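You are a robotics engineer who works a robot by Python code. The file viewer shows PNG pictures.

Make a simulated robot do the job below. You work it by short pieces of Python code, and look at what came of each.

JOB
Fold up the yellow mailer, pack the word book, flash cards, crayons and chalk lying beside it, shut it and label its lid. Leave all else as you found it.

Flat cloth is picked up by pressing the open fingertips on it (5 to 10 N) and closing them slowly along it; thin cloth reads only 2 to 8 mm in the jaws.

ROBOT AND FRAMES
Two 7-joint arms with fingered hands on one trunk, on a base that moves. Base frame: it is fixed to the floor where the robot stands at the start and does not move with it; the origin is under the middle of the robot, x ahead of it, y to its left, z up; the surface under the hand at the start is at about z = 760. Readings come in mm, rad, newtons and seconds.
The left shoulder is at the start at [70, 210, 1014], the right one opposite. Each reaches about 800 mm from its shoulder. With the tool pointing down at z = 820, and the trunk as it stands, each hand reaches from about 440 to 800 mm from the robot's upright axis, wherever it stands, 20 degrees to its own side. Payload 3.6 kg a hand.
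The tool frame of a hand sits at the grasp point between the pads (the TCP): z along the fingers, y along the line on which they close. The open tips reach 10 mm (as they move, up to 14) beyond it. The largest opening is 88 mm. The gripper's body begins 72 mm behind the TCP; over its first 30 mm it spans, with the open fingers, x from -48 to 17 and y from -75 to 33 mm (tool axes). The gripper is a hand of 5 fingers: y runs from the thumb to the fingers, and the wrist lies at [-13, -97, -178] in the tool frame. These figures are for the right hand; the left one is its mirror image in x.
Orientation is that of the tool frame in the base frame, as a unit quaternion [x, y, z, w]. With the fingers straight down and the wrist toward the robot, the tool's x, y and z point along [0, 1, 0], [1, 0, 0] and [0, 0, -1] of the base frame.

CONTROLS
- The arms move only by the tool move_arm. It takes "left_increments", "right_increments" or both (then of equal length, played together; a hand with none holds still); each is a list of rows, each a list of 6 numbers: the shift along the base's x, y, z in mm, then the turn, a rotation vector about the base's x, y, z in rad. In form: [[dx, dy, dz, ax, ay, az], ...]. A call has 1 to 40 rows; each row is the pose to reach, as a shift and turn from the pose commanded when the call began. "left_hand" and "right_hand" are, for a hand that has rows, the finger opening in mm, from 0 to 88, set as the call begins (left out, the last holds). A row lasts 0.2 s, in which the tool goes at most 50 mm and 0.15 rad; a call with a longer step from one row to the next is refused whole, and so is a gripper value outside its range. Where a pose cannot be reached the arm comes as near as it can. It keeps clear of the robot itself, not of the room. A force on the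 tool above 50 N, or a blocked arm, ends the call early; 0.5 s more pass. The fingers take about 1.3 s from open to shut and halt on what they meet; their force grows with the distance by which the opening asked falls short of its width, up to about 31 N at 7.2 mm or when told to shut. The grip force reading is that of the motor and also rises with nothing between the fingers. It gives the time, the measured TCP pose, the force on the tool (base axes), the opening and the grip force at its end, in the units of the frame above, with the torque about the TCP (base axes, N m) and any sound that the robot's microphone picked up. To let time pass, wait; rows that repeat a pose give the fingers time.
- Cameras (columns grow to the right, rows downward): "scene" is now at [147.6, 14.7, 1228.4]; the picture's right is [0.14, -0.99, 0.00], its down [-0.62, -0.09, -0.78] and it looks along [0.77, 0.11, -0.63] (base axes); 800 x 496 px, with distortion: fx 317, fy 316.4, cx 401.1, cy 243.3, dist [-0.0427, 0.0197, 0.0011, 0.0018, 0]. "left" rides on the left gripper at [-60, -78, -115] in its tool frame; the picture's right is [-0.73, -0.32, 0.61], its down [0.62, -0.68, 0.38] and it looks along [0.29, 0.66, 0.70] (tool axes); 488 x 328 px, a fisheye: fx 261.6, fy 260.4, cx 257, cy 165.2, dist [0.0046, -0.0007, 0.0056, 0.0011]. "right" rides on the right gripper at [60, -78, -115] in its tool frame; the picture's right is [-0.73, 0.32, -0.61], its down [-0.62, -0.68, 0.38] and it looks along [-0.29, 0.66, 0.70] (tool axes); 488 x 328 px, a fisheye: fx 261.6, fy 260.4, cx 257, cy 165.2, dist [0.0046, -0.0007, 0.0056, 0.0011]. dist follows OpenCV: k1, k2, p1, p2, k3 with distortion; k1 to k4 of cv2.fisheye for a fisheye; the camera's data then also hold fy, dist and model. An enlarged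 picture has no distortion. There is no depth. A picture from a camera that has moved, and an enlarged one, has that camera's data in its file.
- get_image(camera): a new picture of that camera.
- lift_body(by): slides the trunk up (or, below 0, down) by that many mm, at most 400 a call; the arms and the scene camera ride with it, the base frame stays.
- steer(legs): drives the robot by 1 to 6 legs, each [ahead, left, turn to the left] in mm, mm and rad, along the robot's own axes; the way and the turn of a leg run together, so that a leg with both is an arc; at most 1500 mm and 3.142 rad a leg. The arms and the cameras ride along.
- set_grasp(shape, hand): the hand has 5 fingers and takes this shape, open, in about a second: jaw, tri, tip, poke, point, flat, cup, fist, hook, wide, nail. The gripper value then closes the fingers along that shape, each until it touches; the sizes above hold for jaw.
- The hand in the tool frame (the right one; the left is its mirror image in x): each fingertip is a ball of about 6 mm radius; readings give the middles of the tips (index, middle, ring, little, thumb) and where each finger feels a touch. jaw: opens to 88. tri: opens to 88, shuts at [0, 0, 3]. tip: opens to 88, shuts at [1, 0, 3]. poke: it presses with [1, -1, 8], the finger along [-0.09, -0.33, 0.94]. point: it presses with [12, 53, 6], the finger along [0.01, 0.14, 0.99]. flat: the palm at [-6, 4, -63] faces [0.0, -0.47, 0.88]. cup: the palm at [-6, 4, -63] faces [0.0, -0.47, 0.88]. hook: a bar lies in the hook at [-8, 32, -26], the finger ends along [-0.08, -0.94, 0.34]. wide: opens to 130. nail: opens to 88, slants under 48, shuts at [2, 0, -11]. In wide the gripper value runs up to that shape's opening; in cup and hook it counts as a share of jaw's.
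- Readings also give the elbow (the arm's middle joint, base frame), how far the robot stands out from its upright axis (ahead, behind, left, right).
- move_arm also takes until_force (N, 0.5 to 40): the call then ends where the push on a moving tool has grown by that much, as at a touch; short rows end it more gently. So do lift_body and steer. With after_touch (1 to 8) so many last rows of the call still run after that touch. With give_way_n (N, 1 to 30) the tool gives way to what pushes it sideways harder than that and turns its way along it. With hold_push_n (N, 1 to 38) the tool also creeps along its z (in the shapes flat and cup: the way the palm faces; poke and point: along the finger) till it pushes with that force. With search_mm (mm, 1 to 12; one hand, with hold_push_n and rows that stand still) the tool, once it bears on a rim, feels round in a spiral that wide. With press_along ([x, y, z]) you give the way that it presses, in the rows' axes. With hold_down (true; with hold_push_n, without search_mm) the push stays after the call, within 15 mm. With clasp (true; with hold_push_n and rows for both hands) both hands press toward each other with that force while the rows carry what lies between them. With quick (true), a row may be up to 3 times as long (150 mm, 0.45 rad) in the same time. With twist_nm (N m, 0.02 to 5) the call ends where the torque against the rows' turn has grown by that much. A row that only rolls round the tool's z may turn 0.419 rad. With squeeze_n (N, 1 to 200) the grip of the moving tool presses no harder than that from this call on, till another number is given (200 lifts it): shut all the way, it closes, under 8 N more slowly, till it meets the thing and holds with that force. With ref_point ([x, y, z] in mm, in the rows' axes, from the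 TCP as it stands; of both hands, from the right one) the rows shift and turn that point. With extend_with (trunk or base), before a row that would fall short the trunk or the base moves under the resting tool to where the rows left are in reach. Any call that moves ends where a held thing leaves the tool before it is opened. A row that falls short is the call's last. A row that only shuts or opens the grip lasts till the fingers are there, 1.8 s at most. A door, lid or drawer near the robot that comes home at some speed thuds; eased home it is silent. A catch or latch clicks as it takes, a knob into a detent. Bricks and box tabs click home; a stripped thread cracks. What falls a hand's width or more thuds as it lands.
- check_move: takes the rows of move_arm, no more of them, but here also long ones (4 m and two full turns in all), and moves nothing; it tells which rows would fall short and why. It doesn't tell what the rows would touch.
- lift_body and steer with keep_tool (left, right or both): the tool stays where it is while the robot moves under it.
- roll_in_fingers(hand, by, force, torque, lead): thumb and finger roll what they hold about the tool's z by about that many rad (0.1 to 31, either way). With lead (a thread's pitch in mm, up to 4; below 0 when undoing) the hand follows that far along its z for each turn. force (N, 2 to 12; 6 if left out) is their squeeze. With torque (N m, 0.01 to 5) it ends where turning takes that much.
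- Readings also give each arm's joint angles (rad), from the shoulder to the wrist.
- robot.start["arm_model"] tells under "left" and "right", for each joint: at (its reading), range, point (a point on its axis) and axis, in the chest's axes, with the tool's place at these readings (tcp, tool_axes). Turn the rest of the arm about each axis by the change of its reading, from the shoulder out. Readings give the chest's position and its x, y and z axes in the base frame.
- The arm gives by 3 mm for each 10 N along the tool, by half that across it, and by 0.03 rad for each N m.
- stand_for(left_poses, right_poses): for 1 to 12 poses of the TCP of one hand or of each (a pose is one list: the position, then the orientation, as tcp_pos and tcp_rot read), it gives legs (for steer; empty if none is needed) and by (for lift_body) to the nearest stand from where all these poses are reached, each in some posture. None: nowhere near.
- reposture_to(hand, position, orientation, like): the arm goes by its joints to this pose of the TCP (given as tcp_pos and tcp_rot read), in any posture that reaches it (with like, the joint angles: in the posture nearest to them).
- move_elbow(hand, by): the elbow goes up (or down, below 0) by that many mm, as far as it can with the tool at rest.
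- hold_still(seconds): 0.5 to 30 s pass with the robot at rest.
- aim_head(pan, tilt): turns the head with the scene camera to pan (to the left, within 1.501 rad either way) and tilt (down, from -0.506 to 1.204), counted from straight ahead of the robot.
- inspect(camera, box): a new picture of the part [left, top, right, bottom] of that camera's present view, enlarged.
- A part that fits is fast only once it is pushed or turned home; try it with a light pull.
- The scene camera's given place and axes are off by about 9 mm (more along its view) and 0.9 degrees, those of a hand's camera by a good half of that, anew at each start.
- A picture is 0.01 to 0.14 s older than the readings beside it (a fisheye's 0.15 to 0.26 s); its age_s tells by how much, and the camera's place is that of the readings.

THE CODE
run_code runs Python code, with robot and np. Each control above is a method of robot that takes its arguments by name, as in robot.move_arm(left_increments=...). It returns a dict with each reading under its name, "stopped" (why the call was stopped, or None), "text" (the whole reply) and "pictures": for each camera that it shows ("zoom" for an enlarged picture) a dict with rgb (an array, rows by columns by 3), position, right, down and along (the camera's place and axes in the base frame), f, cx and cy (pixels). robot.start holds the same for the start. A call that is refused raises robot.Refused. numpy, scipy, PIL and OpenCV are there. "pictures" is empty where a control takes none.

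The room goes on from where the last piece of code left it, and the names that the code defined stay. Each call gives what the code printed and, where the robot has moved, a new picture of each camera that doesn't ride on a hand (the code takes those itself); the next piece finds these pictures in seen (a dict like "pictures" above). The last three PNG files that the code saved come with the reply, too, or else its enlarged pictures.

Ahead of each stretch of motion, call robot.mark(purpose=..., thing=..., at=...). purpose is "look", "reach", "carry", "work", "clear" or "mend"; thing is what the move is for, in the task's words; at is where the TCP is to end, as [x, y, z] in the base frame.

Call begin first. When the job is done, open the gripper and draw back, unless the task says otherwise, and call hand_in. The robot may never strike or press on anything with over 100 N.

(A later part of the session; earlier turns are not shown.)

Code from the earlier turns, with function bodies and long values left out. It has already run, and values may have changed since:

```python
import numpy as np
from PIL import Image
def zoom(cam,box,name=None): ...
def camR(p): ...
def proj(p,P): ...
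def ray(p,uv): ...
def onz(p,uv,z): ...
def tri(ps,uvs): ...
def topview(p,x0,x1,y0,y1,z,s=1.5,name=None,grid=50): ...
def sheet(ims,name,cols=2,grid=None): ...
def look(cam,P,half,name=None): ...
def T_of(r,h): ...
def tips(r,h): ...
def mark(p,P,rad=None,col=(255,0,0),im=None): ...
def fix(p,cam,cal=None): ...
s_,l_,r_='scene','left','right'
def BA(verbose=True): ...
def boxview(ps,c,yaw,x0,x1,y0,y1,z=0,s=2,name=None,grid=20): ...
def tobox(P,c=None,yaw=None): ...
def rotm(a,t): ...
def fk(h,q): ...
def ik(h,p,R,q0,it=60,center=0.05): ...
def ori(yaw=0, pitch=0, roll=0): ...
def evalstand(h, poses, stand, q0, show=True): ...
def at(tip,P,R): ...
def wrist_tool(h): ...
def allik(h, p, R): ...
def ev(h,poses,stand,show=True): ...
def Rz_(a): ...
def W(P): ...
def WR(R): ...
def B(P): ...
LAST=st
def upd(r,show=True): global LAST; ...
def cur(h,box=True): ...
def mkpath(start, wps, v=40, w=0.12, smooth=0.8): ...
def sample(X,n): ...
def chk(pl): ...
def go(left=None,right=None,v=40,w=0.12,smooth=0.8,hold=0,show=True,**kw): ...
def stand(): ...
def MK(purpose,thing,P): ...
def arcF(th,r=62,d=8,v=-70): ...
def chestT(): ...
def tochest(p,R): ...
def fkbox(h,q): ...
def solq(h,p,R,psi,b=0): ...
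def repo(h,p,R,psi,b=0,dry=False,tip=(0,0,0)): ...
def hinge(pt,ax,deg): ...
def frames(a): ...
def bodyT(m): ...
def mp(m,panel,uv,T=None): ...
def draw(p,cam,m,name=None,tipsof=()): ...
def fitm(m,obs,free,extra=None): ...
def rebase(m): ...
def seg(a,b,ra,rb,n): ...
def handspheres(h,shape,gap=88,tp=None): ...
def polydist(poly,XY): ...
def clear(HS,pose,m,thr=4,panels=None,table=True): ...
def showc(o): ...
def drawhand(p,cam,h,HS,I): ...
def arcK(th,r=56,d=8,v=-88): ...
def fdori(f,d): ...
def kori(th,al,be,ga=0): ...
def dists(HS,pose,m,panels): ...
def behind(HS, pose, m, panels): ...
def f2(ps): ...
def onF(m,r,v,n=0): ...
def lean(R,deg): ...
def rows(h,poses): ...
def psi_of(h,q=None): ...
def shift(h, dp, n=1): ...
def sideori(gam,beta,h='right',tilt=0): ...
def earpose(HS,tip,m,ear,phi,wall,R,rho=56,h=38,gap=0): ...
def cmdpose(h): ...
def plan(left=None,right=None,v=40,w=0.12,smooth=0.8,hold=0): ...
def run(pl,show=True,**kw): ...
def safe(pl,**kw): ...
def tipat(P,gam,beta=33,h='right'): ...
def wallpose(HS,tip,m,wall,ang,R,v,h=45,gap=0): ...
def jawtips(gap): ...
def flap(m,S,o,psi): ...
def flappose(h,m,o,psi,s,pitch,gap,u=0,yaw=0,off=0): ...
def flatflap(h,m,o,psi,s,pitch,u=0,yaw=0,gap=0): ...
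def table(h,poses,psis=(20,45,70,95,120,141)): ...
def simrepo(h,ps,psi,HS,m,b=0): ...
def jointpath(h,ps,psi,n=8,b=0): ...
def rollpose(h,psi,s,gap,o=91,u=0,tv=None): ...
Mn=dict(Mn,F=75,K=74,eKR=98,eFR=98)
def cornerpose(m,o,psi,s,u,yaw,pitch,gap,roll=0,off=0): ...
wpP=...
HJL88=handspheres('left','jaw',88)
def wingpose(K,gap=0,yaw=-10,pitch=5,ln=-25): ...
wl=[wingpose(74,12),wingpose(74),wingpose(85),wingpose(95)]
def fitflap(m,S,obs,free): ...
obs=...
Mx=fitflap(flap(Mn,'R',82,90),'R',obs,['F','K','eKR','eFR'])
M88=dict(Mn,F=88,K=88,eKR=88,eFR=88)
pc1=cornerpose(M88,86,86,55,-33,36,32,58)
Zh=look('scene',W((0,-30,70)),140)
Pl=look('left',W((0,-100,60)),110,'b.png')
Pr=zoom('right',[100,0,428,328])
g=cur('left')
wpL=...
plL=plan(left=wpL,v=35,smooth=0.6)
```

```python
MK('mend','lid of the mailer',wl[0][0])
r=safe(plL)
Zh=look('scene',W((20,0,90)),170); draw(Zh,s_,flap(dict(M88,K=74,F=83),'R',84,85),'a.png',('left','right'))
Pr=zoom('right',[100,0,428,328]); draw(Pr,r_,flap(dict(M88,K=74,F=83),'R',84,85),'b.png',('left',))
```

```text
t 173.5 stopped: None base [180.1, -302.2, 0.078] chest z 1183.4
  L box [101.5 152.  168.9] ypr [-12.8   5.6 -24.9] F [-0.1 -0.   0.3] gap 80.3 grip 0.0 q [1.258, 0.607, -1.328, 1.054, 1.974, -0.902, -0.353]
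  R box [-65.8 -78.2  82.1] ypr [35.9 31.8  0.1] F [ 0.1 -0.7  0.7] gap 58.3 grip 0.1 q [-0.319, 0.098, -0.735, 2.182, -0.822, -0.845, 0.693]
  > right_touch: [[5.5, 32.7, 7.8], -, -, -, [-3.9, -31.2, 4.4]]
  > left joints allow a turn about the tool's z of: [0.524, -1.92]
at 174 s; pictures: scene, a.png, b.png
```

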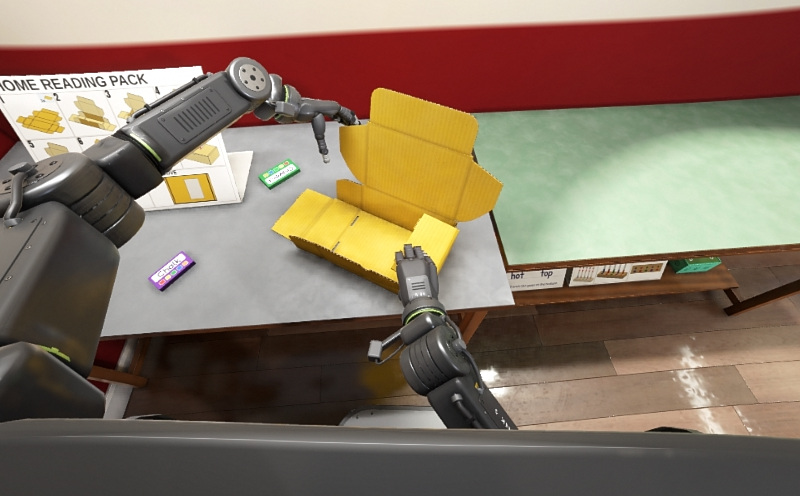

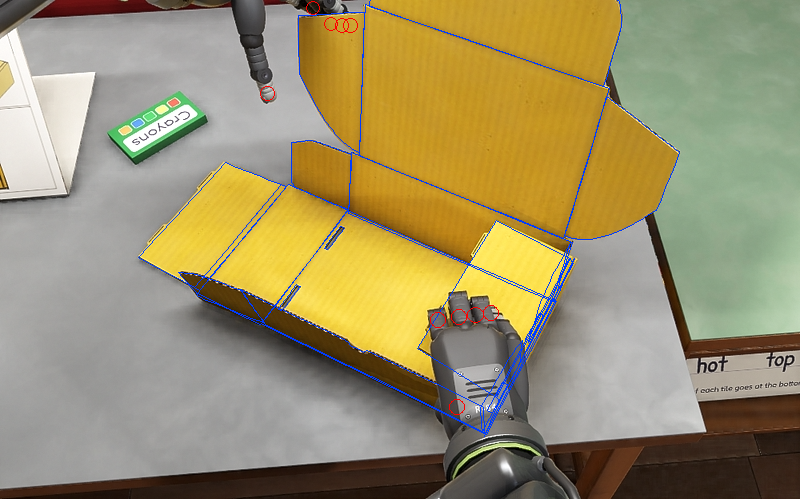

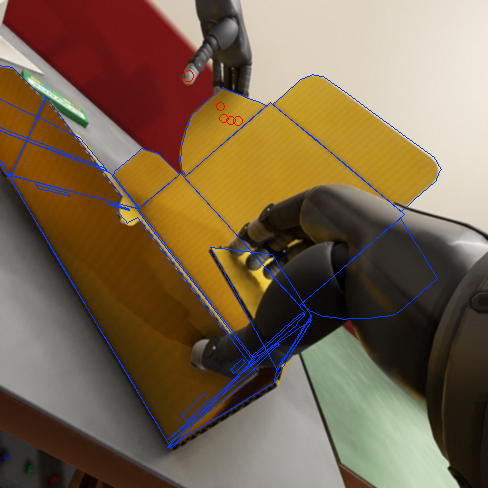

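```python
g=cur('right')
MK('mend','lid of the mailer',wingpose(92)[0])
r=safe(plan(left=[wl[1],wl[2],wingpose(92)],right=[(g[0],g[1]),(g[0]+[5,3,-1],g[1],1)],v=12,smooth=0.5,hold=2))
Mx=flap(dict(M88,K=89,F=88),'R',86,85)
Zh=look('scene',W((20,0,90)),150); draw(Zh,s_,Mx,'a.png',('left','right')); Image.fromarray(Zh['rgb']).save('c.png')
Pr=zoom('right',[100,0,428,328]); draw(Pr,r_,Mx,'b.png',('left',))
```

```text
92 [ 27. 150. 181.] tip [ 78. 148. 178.] index_tip/wL:-0 index/wL:1.9 middle_tip/wL:3.7 ring_tip/wL:6.7 middle/wL:7.2 ring/wL:8.1 little_tip/wL:9.7
92 [ 27. 150. 181.] tip [ 78. 148. 178.] index_tip/wL:-0 index/wL:1.9 middle_tip/wL:3.7 ring_tip/wL:6.7 middle/wL:7.2 ring/wL:8.1 little_tip/wL:9.7
t 177.1 stopped: None base [180.1, -302.2, 0.078] chest z 1181.2
  L box [ 26.7 150.4 180.6] ypr [-12.4   5.7 -25.2] F [ 0.5 -0.7  0.7] gap 79.5 grip 0.0 q [1.251, 0.894, -1.388, 1.47, 1.948, -0.808, -0.201]
  R box [-60.6 -72.9  81.9] ypr [36.  31.7 -0. ] F [ 0.1 -0.7  0.6] gap 56.1 grip 0.0 q [-0.175, 0.213, -0.846, 2.169, -0.813, -0.981, 0.84]
  > left_mean force: [0.14, 0.09, -0.04]
  > right_mean force: [-0.44, 0.25, 0.76]
  > right_touch: [[5.6, 32.9, 6.6], -, -, -, -]
  > left joints allow a turn about the tool's z of: [0.873, -2.269]
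  > right joints allow a turn about the tool's z of: [0.524, -4.538]
at 178 s; pictures: scene, a.png, c.png, b.png
```

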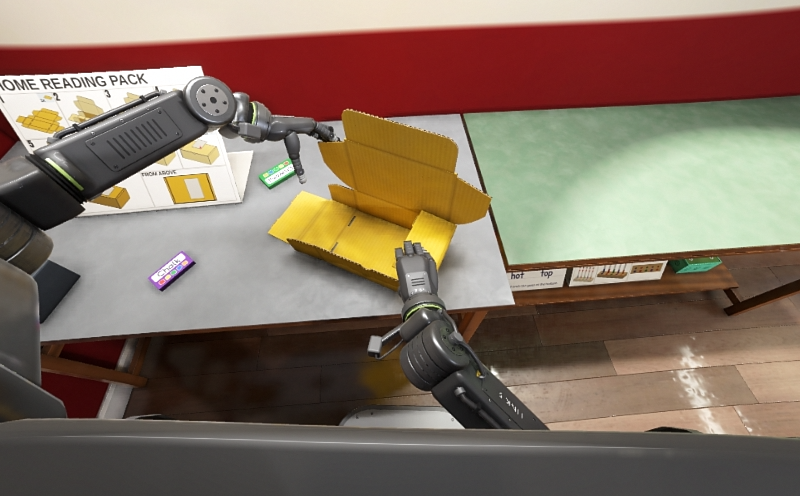

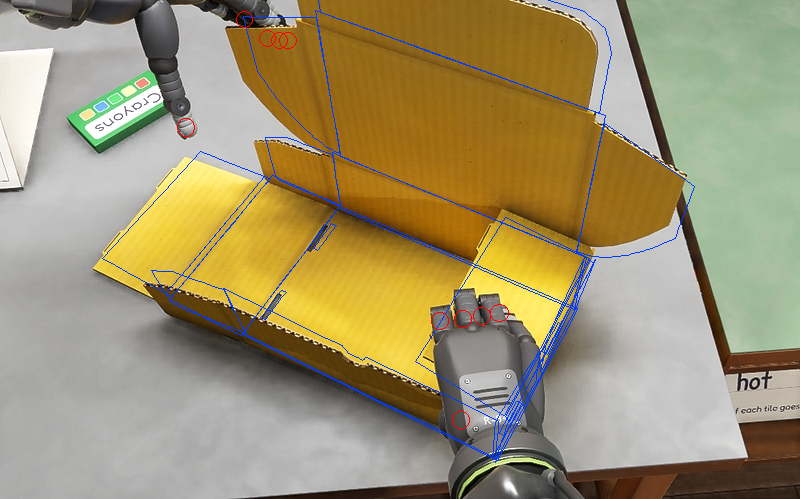

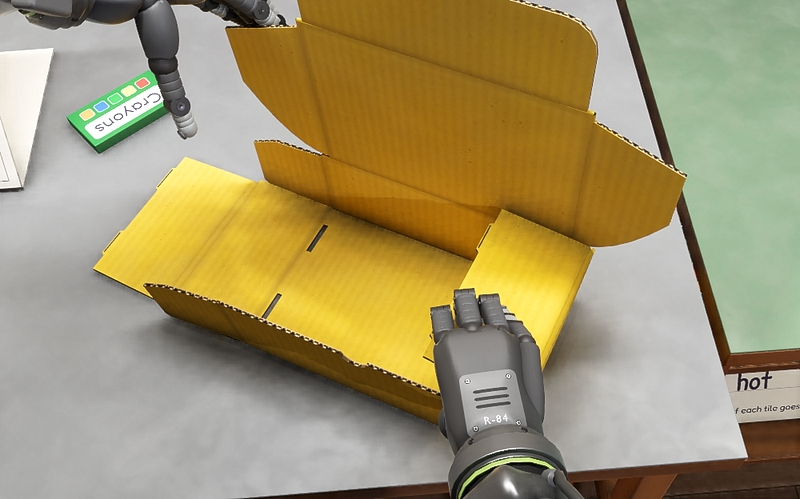

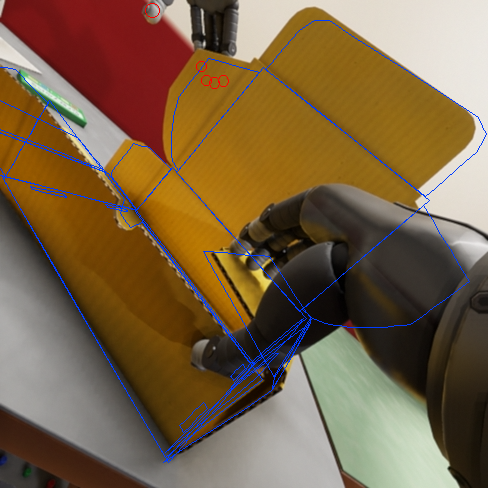

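```python
obs=[(s_,Zh,'base',(40.5,111.75),(317,238)),(s_,Zh,'iL',(71.5,273.2),(185,157)),(s_,Zh,'iL',(-71,273.2),(93,269)),(s_,Zh,'eKL',(134,187.7),(254,141)),(s_,Zh,'wL',(272.5,173.5),(226,27)),(s_,Zh,'wR',(272.5,-173.5),(687,176)),(s_,Zh,'lid',(301.5,-107.5),(595,112)),(s_,Zh,'lid',(301.5,107.5),(297,20)),(s_,Zh,'K',(151.7,116),(324,154)),
(s_,Zh,'iR',(71.5,-273.2),(501,209)),(s_,Zh,'oR',(78,-194),(594,251)),(s_,Zh,'eFL',(-133.5,187.7),(144,285)),(s_,Zh,'F',(-151.5,10),(341,352)),(s_,Zh,'F',(-151.5,-10),(368,364)),(r_,Pr,'iR',(71.5,-273.2),(213,252)),(r_,Pr,'F',(-76.5,-116,-3),(170,452)),(r_,Pr,'lid',(301.5,-107.5),(421,197))]
Mx=fitflap(Mx,'R',obs,['u','v','yaw','F','K','lid','wL'])
draw(Zh,s_,Mx,'a.png',('right',)); draw(Pr,r_,Mx,'b.png',('right',))
print(mp(Mx,'iR',[(0,-200.5),(0,-273.2)])); print(B(tips(LAST,'right')))
```

```text
{'oR': 95.1, 'bR': 83.5, 'iR': 11.3, 'u': 3.3, 'v': 3.0, 'yaw': 3.4, 'F': 82.2, 'K': 88.7, 'lid': 5.3, 'wL': 1.9} res mm [  0.8  -0.5   1.7   0.8   1.3   0.9  -0.   -0.1  -0.8  -0.6  -0.1   0.3   0.2   0.2  -0.1  -1.2  -1.2  -1.4 -14.7  13.3 -13.9  -7.9  -0.3  -0.1   0.4   0.4
  -1.4  -0.9  27.7   9.5   2.4  -0.3   1.2  -1.8   3.6]
[[   9.55 -102.36   72.39]
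 [   5.32  -30.87   59.85]]
[[-38.54 -49.92  97.75]
 [-29.18 -62.89  97.48]
 [-22.84 -74.6  100.52]
 [-19.73 -86.44 109.06]
 [-84.4  -90.35  61.76]]
at 178 s; pictures: a.png, b.png
```

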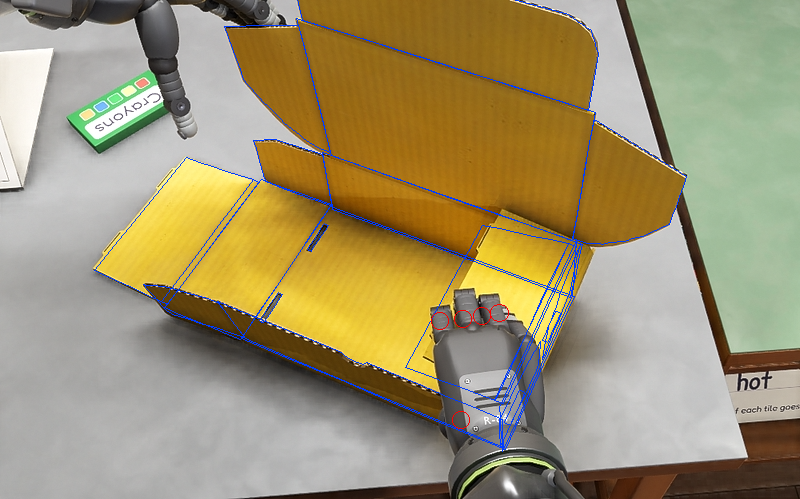

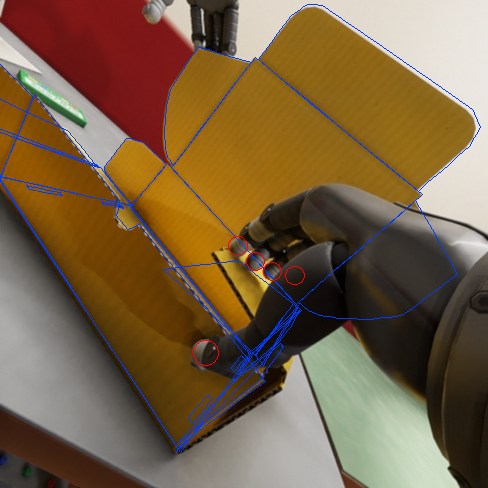

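```python
obs[14]=(r_,Pr,'iR',(-71,-273.2),(213,252))
Mx=fitflap(flap(Mx,'R',84,85),'R',obs,['u','v','yaw','F','K','lid','wL'])
draw(Zh,s_,Mx,'a.png',('right',)); draw(Pr,r_,Mx,'b.png',('right',))
rebase(Mx)
print(mp(Mx,'iR',[(0,-200.5),(0,-273.2)])); print(B(tips(LAST,'right')))
```

```text
{'oR': 84.2, 'bR': 50.6, 'iR': 33.6, 'u': 1.6, 'v': 3.0, 'yaw': 3.2, 'F': 83.5, 'K': 87.7, 'lid': 6.1, 'wL': 2.5} res mm [ 0.2  0.5  1.4  1.4  0.5  1.4  0.1 -0.1 -0.7 -0.5 -0.1  0.7  0.3  0.4  0.3 -1.5 -1.  -1.4  1.   0.4 -0.9 -1.5 -0.6 -0.5 -0.   0.2 -1.8 -1.1  0.2  0.3  1.
  0.8  1.4 -1.7  0.8]
{'c': array([ 659.6 , -218.71,  761.8 ]), 'yaw': np.float64(-0.3333735823896809)} stand [-423.  -235.5   23.7  419.4]
[[   0.   -121.21   76.76]
 [   0.    -49.99   91.37]]
[[-42.98 -50.64  97.75]
 [-34.35 -64.12  97.48]
 [-28.67 -76.16 100.52]
 [-26.22 -88.15 109.06]
 [-91.01 -88.47  61.76]]
at 178 s; pictures: a.png, b.png
```

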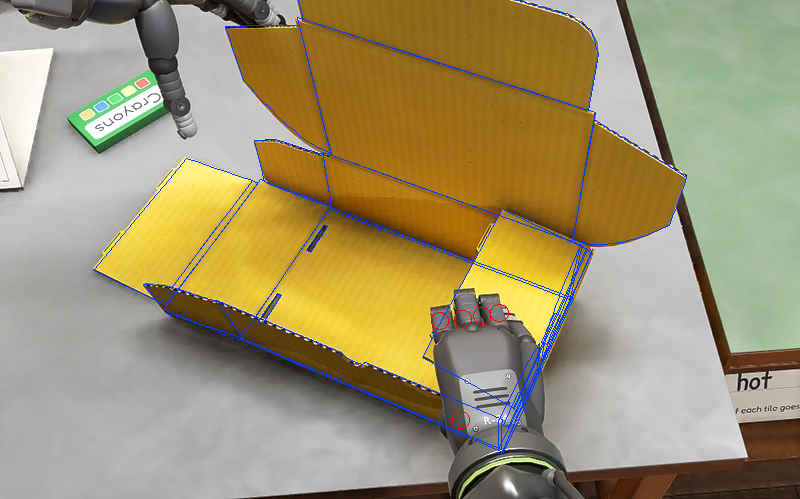

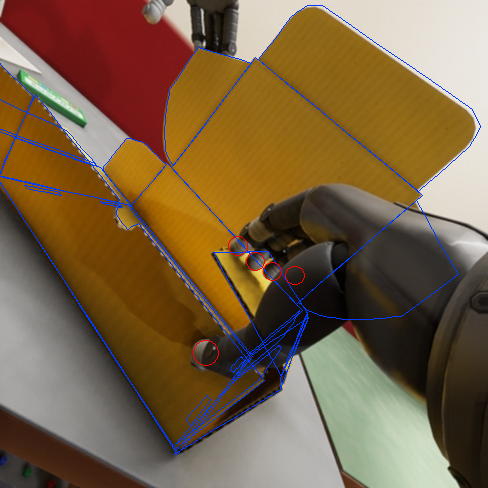

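```python
M88=dict(Mx,F=87,K=88,eKR=88,eFR=88)
wp=[cornerpose(M88,85.5,88,57,-35,33,30,50),cornerpose(M88,88,102,56,-35,33,28,50),cornerpose(M88,90.5,121,56,-35,33,27,50,-6)]
MK('work','right inner wall of the mailer',wp[-1][0])
r=safe(plan(right=wp,v=6,w=0.1,smooth=0.3,hold=3),right_hand=50)
print(B(tips(LAST,'right')))
My=flap(M88,'R',90,120)
Zh=look('scene',W((10,-30,60)),120); draw(Zh,s_,My,'a.png',('left','right')); Image.fromarray(Zh['rgb']).save('c.png')
Pr=zoom('right',[100,0,428,328]); draw(Pr,r_,My,'b.png',('left',))
```

```text
88 33 finger [-35. -65.  94.] thumb [-86. -87.  64.] thumb_tip/F:-2.7 index_tip/iR:0 middle_tip/iR:1.1 thumb/F:2
102 33 finger [-35. -60.  76.] thumb [-87. -82.  48.] thumb_tip/F:-1 middle_tip/iR:0 ring_tip/iR:0.4 index_tip/iR:2.2 thumb/F:3.5
121 33 finger [-35. -59.  57.] thumb [-85. -84.  29.] thumb_tip/F:-1.2 ring_tip/iR:0 middle_tip/iR:2.9 thumb/F:3.7 little_tip/iR:4.3
t 180.4 stopped: None base [180.1, -302.2, 0.078] chest z 1180.7
  L box [ 33.1 145.9 180.7] ypr [-15.6   5.7 -25.2] F [1.  1.1 0.3] gap 79.5 grip 0.0 q [1.253, 0.894, -1.388, 1.47, 1.948, -0.81, -0.199]
  R box [-67.6 -69.2  48.5] ypr [33.  27.1 -6. ] F [ 0.1 -0.1  1.5] gap 37.4 grip 0.4 q [-0.14, 0.176, -0.873, 2.065, -0.817, -1.042, 0.784]
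  > left_mean force: [0.23, -0.4, 0.24]
  > right_mean force: [-0.26, 0.33, 2.5]
  > right_touch: [-, -, [-25.8, 26.5, 7.4], -, [-2.5, -20.6, 5.1]]
  > right joints allow a turn about the tool's z of: [0.524, -4.363]
[[-51.15 -51.93  56.45]
 [-42.51 -63.95  58.36]
 [-35.93 -74.86  62.52]
 [-37.29 -89.41  71.14]
 [-85.36 -81.02  35.74]]
at 181 s; pictures: scene, a.png, c.png, b.png
```

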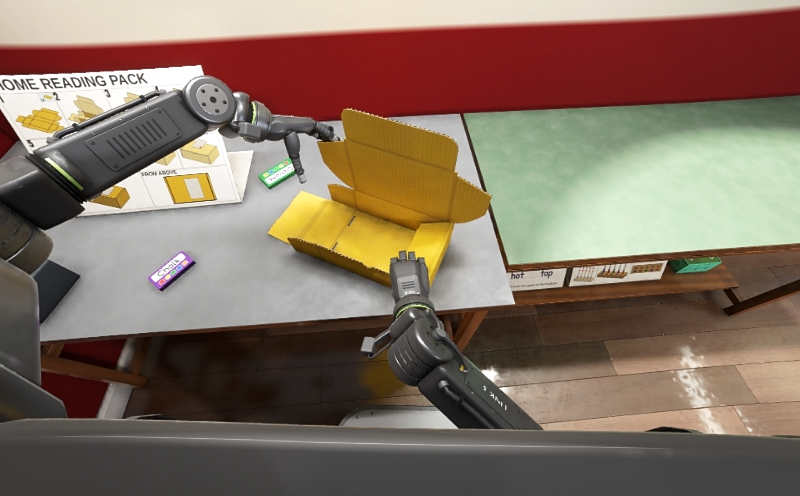

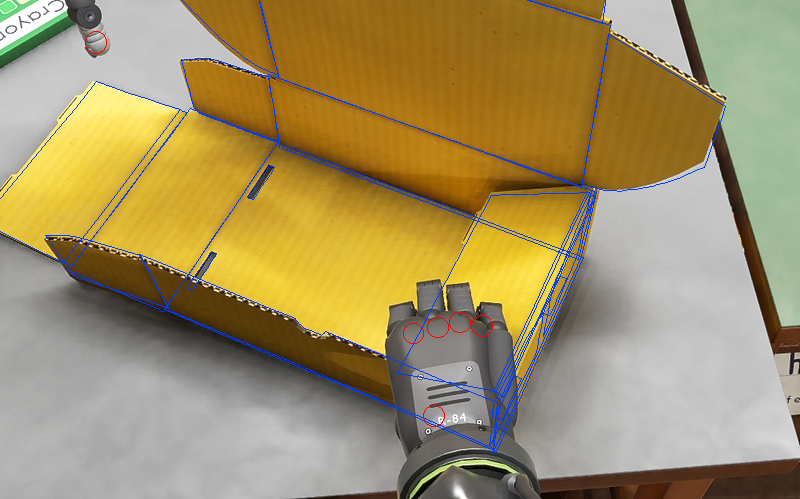

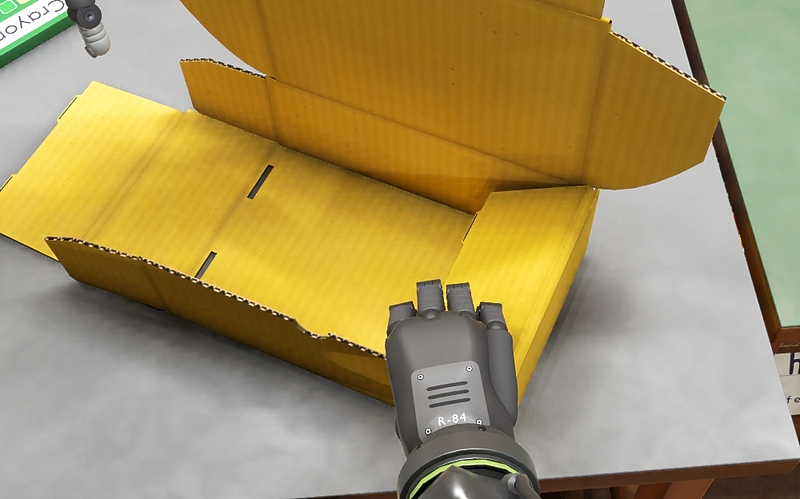

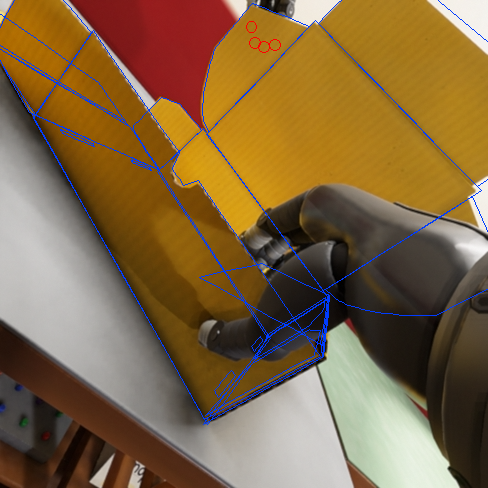

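```python
def pivpose(psi,s,u,yaw,pitch,gap,roll=0):
    mm=flap(M88,'R',90,psi); R=ori(yaw,pitch,roll); tp=jawtips(gap); HS=handspheres('right','jaw',gap)
    P=mp(mm,'iR',[(u,-(200.5+s),-9.5),(u,-(200.5+s),-8.5)]); n=P[1]-P[0]; ps=at(tp[2],P[0],R); sel=np.isin(HS[1],['index_tip','middle_tip','ring_tip','little_tip'])
    for i in range(3):
        X,o_=behind((HS[0][sel],HS[1][sel]),ps,mm,['iR']); ps=(ps[0]-n*(o_['iR'].max()),R)
    print(psi,yaw,'ring',np.round(ps[0]+R@tp[2]),'thumb',np.round(ps[0]+R@tp[4]),showc(clear(HS,ps,mm,8)))
    return ps
wpQ=[pivpose(121,44,-33,34,27,74,-5),pivpose(122,46,-30,50,25,74,-3),pivpose(123,48,-26,70,20,74),pivpose(124,50,-20,90,13,74)]
pl=plan(right=[wpQ[0]+(7,)]+wpQ[1:],v=9,w=0.11,smooth=0.3,hold=1); chk(pl)
for b in pl['right']: print(np.round(b[0]+b[1]@jawtips(74)[2],1))
```

```text
121 34 ring [-33. -71.  61.] thumb [-107.  -98.   19.] ring_tip/iR:0 middle_tip/iR:2.9 little_tip/iR:4.5 ring/iR:7.3 index_tip/iR:7.8
122 50 ring [-30. -70.  60.] thumb [ -96. -115.   21.] ring_tip/iR:0 middle_tip/iR:2.3 little_tip/iR:4.4 index_tip/iR:6.3 ring/iR:7
123 70 ring [-26. -68.  58.] thumb [ -75. -136.   27.] ring_tip/iR:-0 middle_tip/iR:0.8 index_tip/iR:3.2 little_tip/iR:5.8 ring/iR:7.1
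124 90 ring [-20. -66.  57.] thumb [ -43. -149.   37.] index_tip/iR:-0 middle_tip/iR:0 ring_tip/iR:2.1 index/iR:7.7
14 rows: every row is in reach
right fingertips at the last pose, as now bent (base frame): [[586.0, -283.0, 815.0], [600.0, -287.0, 815.0], [613.0, -290.0, 818.0], [623.0, -302.0, 827.0], [573.0, -330.0, 804.0]]
[-23.6 -66.3  66.9]
[-28.8 -68.9  63.8]
[-32.5 -70.8  61.3]
[-31.2 -70.3  60.6]
[-30.3 -69.8  59.9]
[-29.1 -69.2  59.3]
[-27.6 -68.7  58.8]
[-26.6 -68.3  58.2]
[-25.8 -68.   57.7]
[-23.8 -67.   57.7]
[-22.1 -66.1  57.7]
[-20.6 -65.7  57.6]
[-20.  -65.7  57.5]
[-20.  -65.7  57.5]
at 183 s; pictures: scene
```

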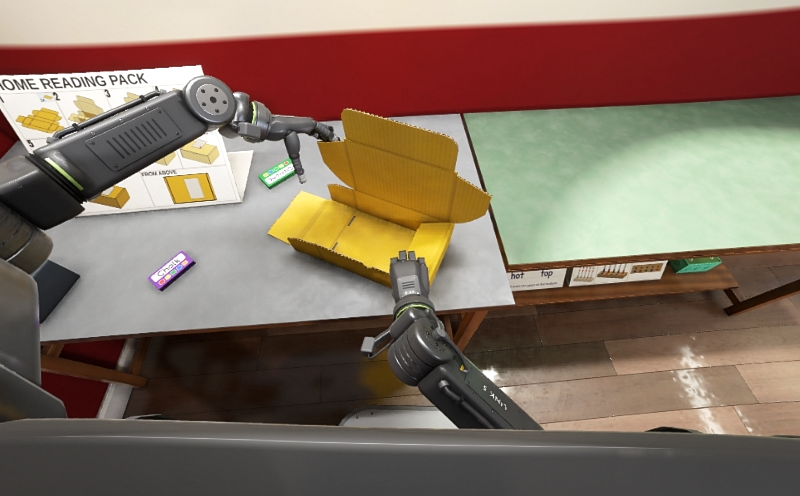

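```python
wpQ=[pivpose(121,44,-34,34,27,74,-5),pivpose(122,45,-33,50,25,74,-3),pivpose(123,46,-32,70,20,74),pivpose(124,47,-30,88,13,74)]
MK('work','right inner wall of the mailer',wpQ[-1][0])
r=safe(plan(right=[wpQ[0]+(8,)]+wpQ[1:],v=9,w=0.11,smooth=0.3,hold=2),right_hand=74)
print(B(tips(LAST,'right')))
My=flap(M88,'R',90,124)
Zh=look('scene',W((10,-30,60)),120); draw(Zh,s_,My,'a.png',('left','right')); Image.fromarray(Zh['rgb']).save('c.png')
Pr=zoom('right',[100,0,428,328]); draw(Pr,r_,My,'b.png',('left',))
```

```text
121 34 ring [-34. -71.  61.] thumb [-108.  -98.   19.] ring_tip/iR:0 middle_tip/iR:2.9 little_tip/iR:4.5 ring/iR:7.3 index_tip/iR:7.8
122 50 ring [-33. -70.  60.] thumb [ -99. -116.   21.] ring_tip/iR:0 middle_tip/iR:2.3 little_tip/iR:4.4 index_tip/iR:6.3 ring/iR:7
123 70 ring [-32. -70.  59.] thumb [ -81. -138.   28.] ring_tip/iR:0 middle_tip/iR:0.8 index_tip/iR:3.2 little_tip/iR:5.8 ring/iR:7.1
124 88 ring [-30. -68.  59.] thumb [ -56. -151.   38.] middle_tip/iR:0 index_tip/iR:0.2 ring_tip/iR:1.8 index/iR:8
t 186.4 stopped: None base [180.1, -302.2, 0.078] chest z 1181.6
  L box [ 33.4 145.4 180.8] ypr [-15.6   5.6 -25.1] F [ 0.1 -0.8 -0.8] gap 79.5 grip 0.1 q [1.251, 0.897, -1.388, 1.473, 1.948, -0.806, -0.199]
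  R box [ -54.1 -111.7   51.8] ypr [87.7 13.3  0.2] F [0.1 1.4 1.3] gap 74.9 grip 0.0 q [0.621, 0.841, -1.257, 2.094, 0.752, -0.621, 0.11]
  > left_mean force: [-0.23, 0.34, 0.05]
  > right_mean force: [-0.04, 0.79, 1.36]
  > right_touch: [-, [-9.4, 40.0, 6.9], -, -, -]
  > right joints allow a turn about the tool's z of: [1.396, -4.363]
[[ -57.62  -68.32   57.51]
 [ -42.83  -68.96   58.9 ]
 [ -29.18  -70.73   60.52]
 [ -16.88  -74.52   74.81]
 [ -55.79 -154.24   38.67]]
at 187 s; pictures: scene, a.png, c.png, b.png
```

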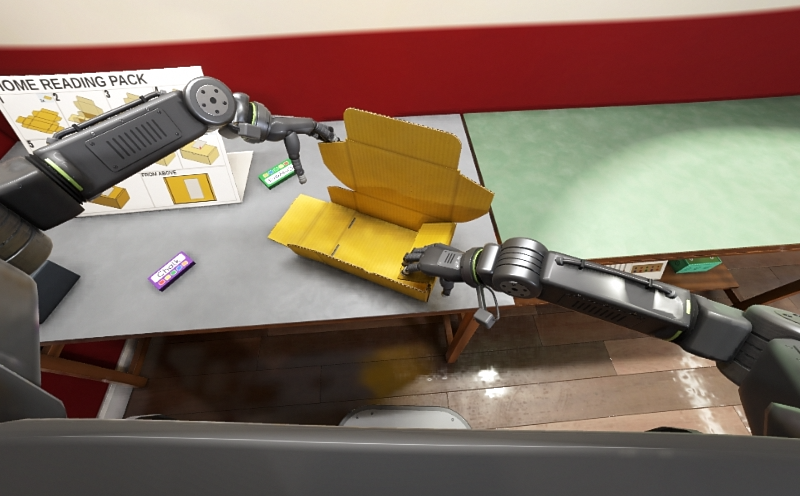

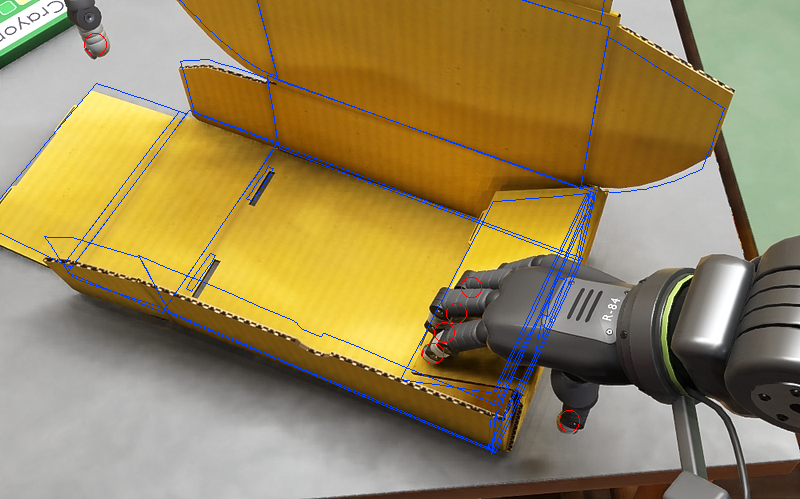

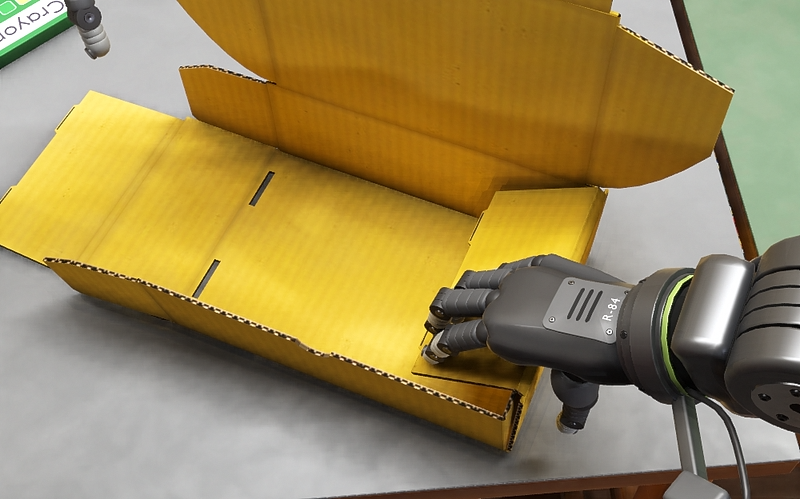

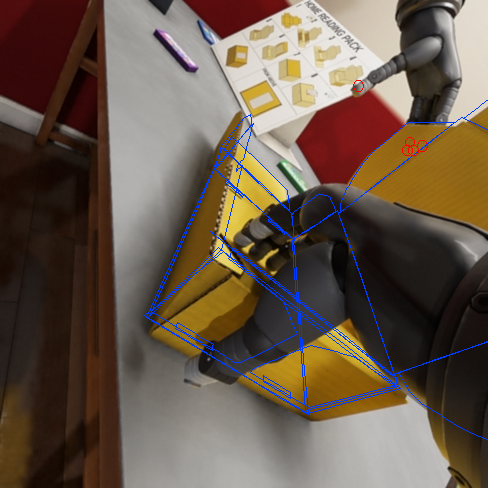

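```python
obs=[(s_,Zh,'base',(40.5,111.75),(262,188)),(s_,Zh,'base',(-40.5,111.75),(206,279)),(s_,Zh,'iL',(71.5,273.2),(90,91)),(s_,Zh,'eKL',(134,187.7),(179,68)),(s_,Zh,'wR',(272.5,-173.5),(735,91)),(s_,Zh,'lid',(301.5,-107.5),(619,17)),(s_,Zh,'K',(151.7,116),(270,82)),
(s_,Zh,'iR',(71.5,-273.2),(496,192)),(s_,Zh,'iR',(-71,-273.2),(412,372)),(s_,Zh,'oR',(78,-194),(607,190)),(s_,Zh,'eFL',(-133.5,187.7),(44,259)),(s_,Zh,'F',(-151.5,10),(297,340)),(s_,Zh,'F',(-151.5,-10),(330,354)),(s_,Zh,'F',(-151.5,-116),(504,416)),(r_,Pr,'oR',(78,-118.5,-3),(311,420)),(r_,Pr,'oR',(78,-194,-3),(407,402)),(r_,Pr,'oR',(-78,-118.5,-3),(150,328))]
Mx=fitflap(My,'R',obs,['u','v','yaw','F','K','lid','wL'])
draw(Zh,s_,Mx,'a.png',('right',)); draw(Pr,r_,Mx,'b.png',('right',))
rebase(Mx)
print(mp(Mx,'iR',[(0,-200.5),(0,-273.2)])); print(B(tips(LAST,'right')))
```

```text
{'oR': 87.4, 'bR': 56.9, 'iR': 62.4, 'u': 0.7, 'v': -4.0, 'yaw': 2.0, 'F': 79.2, 'K': 87.7, 'lid': 4.4, 'wL': 2.5} res mm [-0.3  0.2 -0.3 -0.3  1.   0.6 -0.4 -0.5 -0.7  1.2 -0.2 -1.3 -2.2 -1.6  0.3 -0.2 -0.7  0.7 -1.1 -0.4 -1.  -0.2 -0.  -0.4 -0.8 -1.5 -0.   1.3  0.9  1.5  0.9
  1.  -2.8  2.9 -0.3]
{'c': array([ 658.98, -222.71,  761.8 ]), 'yaw': np.float64(-0.29859810018848343)} stand [-431.  -217.5   21.7  419.8]
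[[   0.   -117.32   76.37]
 [   0.    -52.37   43.71]]
[[ -60.55  -62.27   57.51]
 [ -45.79  -63.42   58.9 ]
 [ -32.21  -65.67   60.52]
 [ -20.05  -69.88   74.81]
 [ -61.71 -148.2    38.67]]
at 187 s; pictures: a.png, b.png
```

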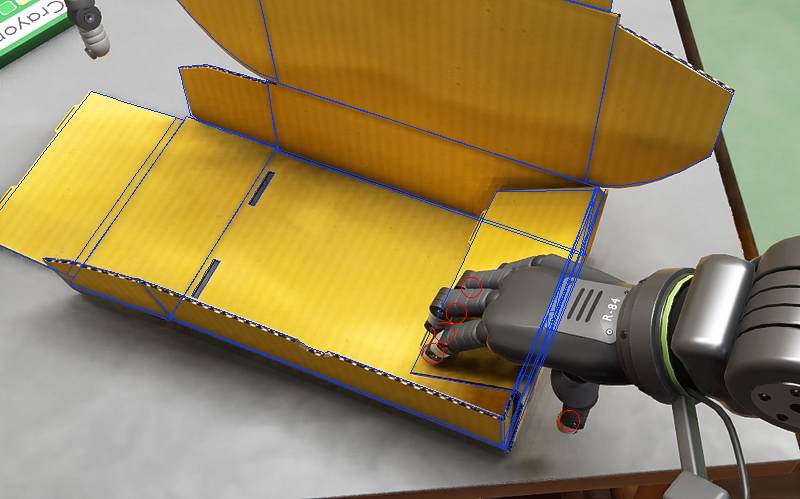

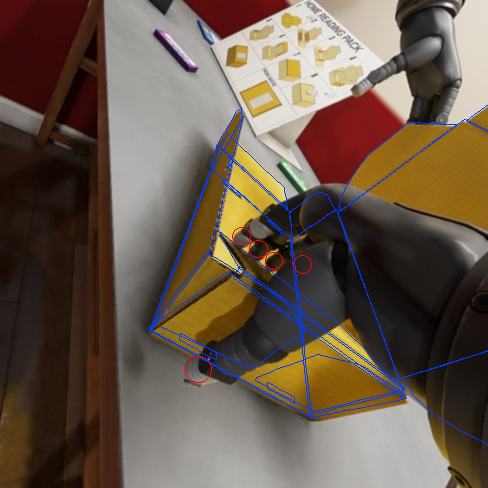

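```python
Mn=dict(Mx)
def rollpose(h,psi,s,gap,o=90,u=0,tv=None,yaw=0):
    S='R' if h=='right' else 'L'; sv=-1 if h=='right' else 1; mm=flap(Mn,S,o,psi); tp=jawtips(gap)*[-sv,1,1]
    P=mp(mm,'i'+S,[(u,sv*(200.5+s),-9.5)])[0]; tv=(126-(o-90)*0.8) if tv is None else tv
    D=np.linalg.norm((tp[1]-tp[4])[1:]); dv=tv-abs(P[1]); a=np.degrees(np.arccos(min(1,dv/D)))+np.degrees(np.arctan2(tp[1][2]-tp[4][2],tp[1][1]-tp[4][1]))
    R=ori(-sv*(90+yaw),a); ps=at(tp[1],P,R); print(psi,'tcp',np.round(ps[0]),'finger',np.round(P),'thumb',np.round(ps[0]+R@tp[4]),'pitch',round(a),showc(clear(handspheres(h,'jaw',gap),ps,mm,3,['o'+S,'b'+S,'i'+S,'F','K','lid','w'+S])))
    return ps
p1=rollpose('right',134,53,47,u=-45,yaw=-3)
MK('work','right inner wall of the mailer',p1[0])
r=safe(plan(right=[p1],v=7,w=0.1,smooth=0.25,hold=2),right_hand=47,squeeze_n=10)
print(B(tips(LAST,'right')))
Zh=look('scene',W((10,-30,60)),120); draw(Zh,s_,flap(Mn,'R',90,134),'a.png',('left','right'))
```

```text
134 tcp [-56. -99.  43.] finger [-45. -69.  45.] thumb [ -57. -125.   29.] pitch 17 thumb_tip/oR:-1.5 middle_tip/iR:0 index_tip/iR:0.3 ring_tip/iR:0.9 thumb/oR:2.8
t 189.7 stopped: None base [180.1, -302.2, 0.078] chest z 1181.6
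  L box [ 37.9 148.1 180.8] ypr [-17.6   5.6 -25.1] F [-0.1  0.5  0.5] gap 79.5 grip 0.1 q [1.251, 0.897, -1.388, 1.473, 1.948, -0.806, -0.199]
  R box [-56.2 -97.3  42.9] ypr [87.  16.8 -0. ] F [ 0.1 -0.2 -0.3] gap 47.7 grip 4.2 q [0.613, 0.833, -1.276, 2.042, 0.778, -0.513, 0.047]
  > left_mean force: [0.24, -0.24, 0.08]
  > right_mean force: [-0.38, -0.4, 0.66]
  > right_touch: [[4.8, 26.8, 6.2], [-10.0, 28.0, 5.5], -, -, [0.9, -23.7, 3.6]]
  > right joints allow a turn about the tool's z of: [1.571, -4.538]
[[ -60.33  -66.83   48.91]
 [ -45.41  -66.9    49.66]
 [ -31.83  -67.6    52.71]
 [ -20.44  -75.54   60.01]
 [ -59.09 -124.82   32.57]]
at 190 s; pictures: scene, a.png
```

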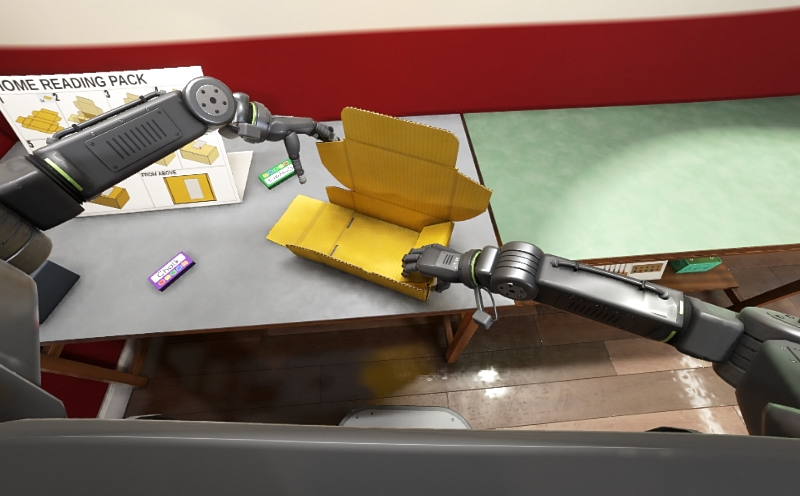

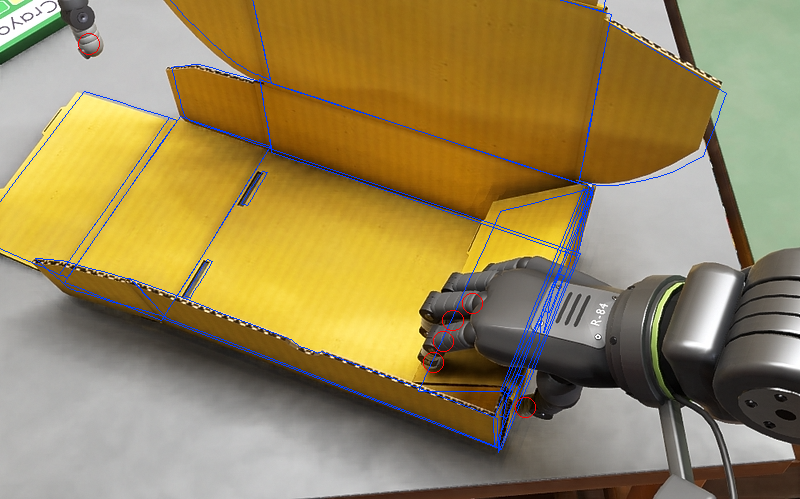

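```python
pf=(np.array([-56,-112,31.]),ori(87,1))
MK('work','right inner wall of the mailer',pf[0])
r=safe(plan(right=[(np.array([-56,-104,35.]),ori(87,8)),pf],v=7,w=0.1,smooth=0.25,hold=5),right_hand=0,squeeze_n=12)
print(B(tips(LAST,'right')))
Zh=look('scene',W((10,-30,60)),120); draw(Zh,s_,flap(Mn,'R',90,178),'a.png',('left','right')); Image.fromarray(Zh['rgb']).save('c.png')
Pr=zoom('right',[100,0,428,328],'b.png')
```

```text
t 191.8 stopped: None base [180.1, -302.2, 0.078] chest z 1181.9
  L box [ 37.4 148.6 180.7] ypr [-17.6   5.7 -25.2] F [-0.2 -0.4  0.2] gap 79.5 grip 0.0 q [1.251, 0.895, -1.388, 1.471, 1.948, -0.808, -0.201]
  R box [ -57.8 -109.1   39.4] ypr [87.4  2.  -0.2] F [-0.   3.9 12. ] gap 44.0 grip 4.8 q [0.723, 0.77, -1.312, 2.049, 0.82, -0.838, 0.094]
  > left_mean force: [0.07, 0.04, -0.08]
  > right_mean force: [1.24, 4.06, 11.86]
  > right_touch: [[4.6, 26.8, 5.9], [-12.9, 30.2, 8.8], [-22.9, 26.6, 3.4], -, [-0.1, -19.6, 2.1]]
  > right joints allow a turn about the tool's z of: [0.873, -3.491]
[[ -61.62  -80.14   37.29]
 [ -46.21  -78.22   36.85]
 [ -33.82  -80.5    40.34]
 [ -20.75  -84.96   50.66]
 [ -59.26 -134.22   36.81]]
at 193 s; pictures: scene, a.png, c.png, b.png
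```

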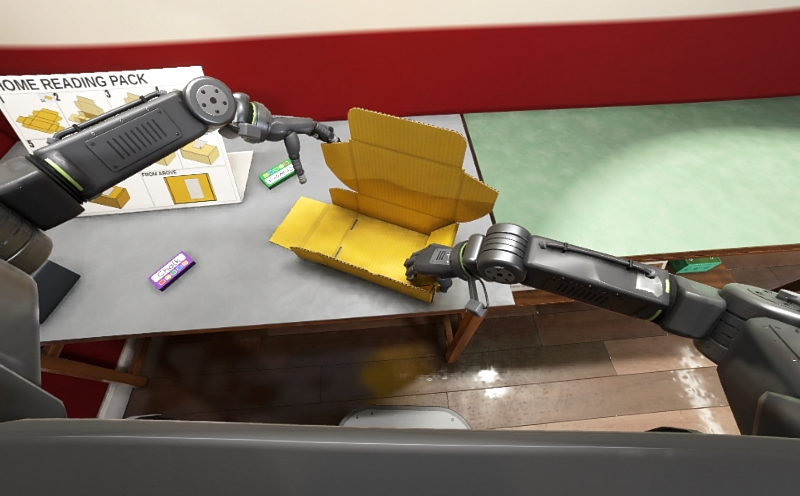

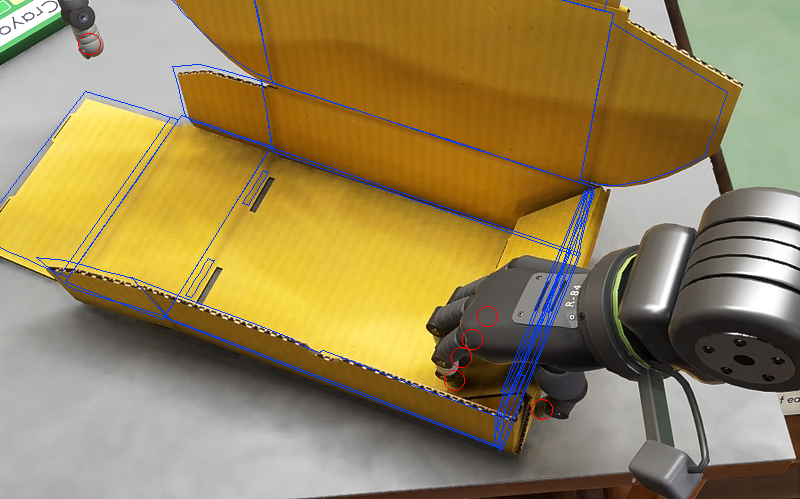

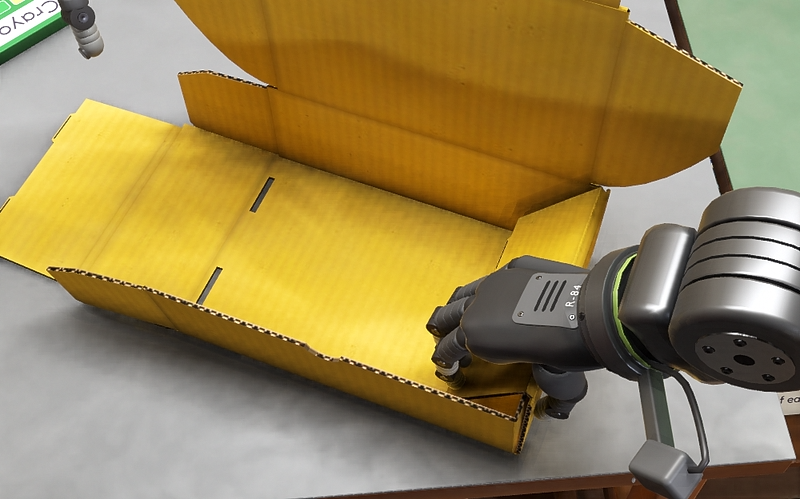

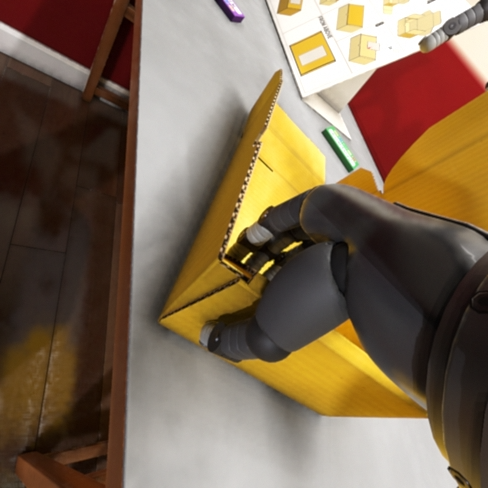

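```python
obs=[(s_,Zh,'base',(40.5,111.75),(262,194)),(s_,Zh,'base',(-40.5,111.75),(209,285)),(s_,Zh,'iL',(71.5,273.2),(85,99)),(s_,Zh,'eKL',(134,187.7),(178,74)),(s_,Zh,'wR',(272.5,-173.5),(743,85)),(s_,Zh,'lid',(301.5,-107.5),(629,9)),(s_,Zh,'K',(151.7,116),(270,87)),
(s_,Zh,'iR',(71.5,-273.2),(519,219)),(s_,Zh,'oR',(78,-194),(609,190)),(s_,Zh,'eFL',(-133.5,187.7),(47,268)),(s_,Zh,'F',(-151.5,10),(302,345)),(s_,Zh,'F',(-151.5,-10),(336,358)),(s_,Zh,'F',(-151.5,-116),(516,418)),(r_,Pr,'oR',(78,-118.5,-3),(324,415)),(r_,Pr,'oR',(-78,-118.5,-3),(160,322))]
Mx=fitflap(flap(Mn,'R',90,138),'R',obs,['u','v','yaw','F','K','lid'])
draw(Zh,s_,Mx,'a.png',('right',)); rebase(Mx); Mn=dict(Mx)
HJL0=handspheres('left','jaw',0); Rp=ori(-20,55)
pF=[wallpose(HJL0,(0,0,0),Mn,'F',a,Rp,-55,42,g_) for a,g_ in ((79,14),(79,0),(90,0))]
for p in pF: print(np.round(p[0]))
print(showc(clear(HJL0,pF[2],dict(Mn,F=90),6)))
g=cur('left')
wpL=[(g[0]+[18,3,0],g[1],8),(g[0]+[22,22,48],g[1],25),((-60,150,200),ori(-20,25,-10)),((-135,10,100),ori(-20,50)),pF[0]]
plL=plan(left=wpL,v=38,smooth=0.6)
for a in plL['left']: print(np.round(a[0]),showc(clear(HJL88,a,Mn,8)),'|',showc(clear(HJL0,a,Mn,8)))
chk(plL); chk(plan(left=wpL+pF[1:],v=38,smooth=0.6))
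```

```text
{'oR': 87.2, 'bR': 70.8, 'iR': 69.4, 'u': -0.4, 'v': -7.0, 'yaw': 1.2, 'F': 79.1, 'K': 87.5, 'lid': 2.8} res mm [-0.2 -0.4 -0.5  0.1  1.8  0.2 -1.1 -0.4 -0.6  0.2 -0.8 -0.7 -2.4 -1.9  0.1 -0.1  0.1 -0.6 -1.1  0.2  1.7 -0.1  0.7 -0.9 -0.5  1.2 -0.5  1.9 -2.1  0.5  0.1]
{'c': array([ 656.57, -229.3 ,  761.8 ]), 'yaw': np.float64(-0.2770202787488909)} stand [-435.5 -200.    20.5  420.1]
[-120.  -55.   33.]
[-106.  -55.   36.]
[-96. -55.  40.]
ring_tip/F:0 ring/F:0.2 middle/F:1.8 little_tip/F:2.2 middle_tip/F:2.5 little/F:3.2
[ 42. 155. 181.] index_tip/wL:1.9 index/wL:3.7 middle_tip/wL:7.3 | middle/wL:-5.7 ring/wL:-5.1 index/wL:3.2
[ 49. 156. 181.]  | ring/wL:-6.2 middle/wL:-5.9 index/wL:-3 ring_tip/wL:6.9
[ 56. 158. 182.]  | ring/wL:-5.7 index/wL:-5.2 middle/wL:-4.5 ring_tip/wL:-0 middle_tip/wL:4.4
[ 60. 163. 195.]  | middle/wL:-7.6 index/wL:-2.4 middle_tip/wL:-0 ring_tip/wL:0.7 ring/wL:1 index_tip/wL:4.5
[ 62. 172. 217.]  | 
[ 47. 173. 224.]  | 
[ 14. 166. 217.]  | 
[-20. 159. 209.]  | 
[-52. 150. 201.]  | 
[-71. 129. 185.]  | 
[-86. 102. 166.]  | 
[-100.   75.  146.]  | 
[-115.   48.  127.]  | 
[-128.   21.  108.]  | 
[-131.   -4.   85.]  | 
[-126.  -29.   60.]  | 
[-121.  -50.   38.] thumb_tip/table:-7.7 middle_tip/F:-2.8 index_tip/F:-2.4 thumb/table:-2.4 ring_tip/F:0.1 ring/F:4.4 middle/F:5 index/F:6.4 little_tip/F:6.5 | 
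[-120.  -55.   33.] thumb_tip/table:-12.6 thumb/table:-7.4 index_tip/F:-5.3 middle_tip/F:-4.7 ring_tip/F:-1.9 ring/F:-0.3 middle/F:0.3 little_tip/F:1.8 index/F:2.7 | 
18 rows: every row is in reach
left fingertips at the last pose, as now bent (base frame): [[548.0, -272.0, 832.0], [557.0, -261.0, 832.0], [564.0, -249.0, 834.0], [559.0, -230.0, 842.0], [504.0, -234.0, 752.0]]
18 rows: every row is in reach
left fingertips at the last pose, as now bent (base frame): [[571.0, -279.0, 840.0], [580.0, -268.0, 840.0], [587.0, -256.0, 841.0], [583.0, -236.0, 849.0], [527.0, -241.0, 759.0]]
at 195 s; pictures: scene, a.png
```

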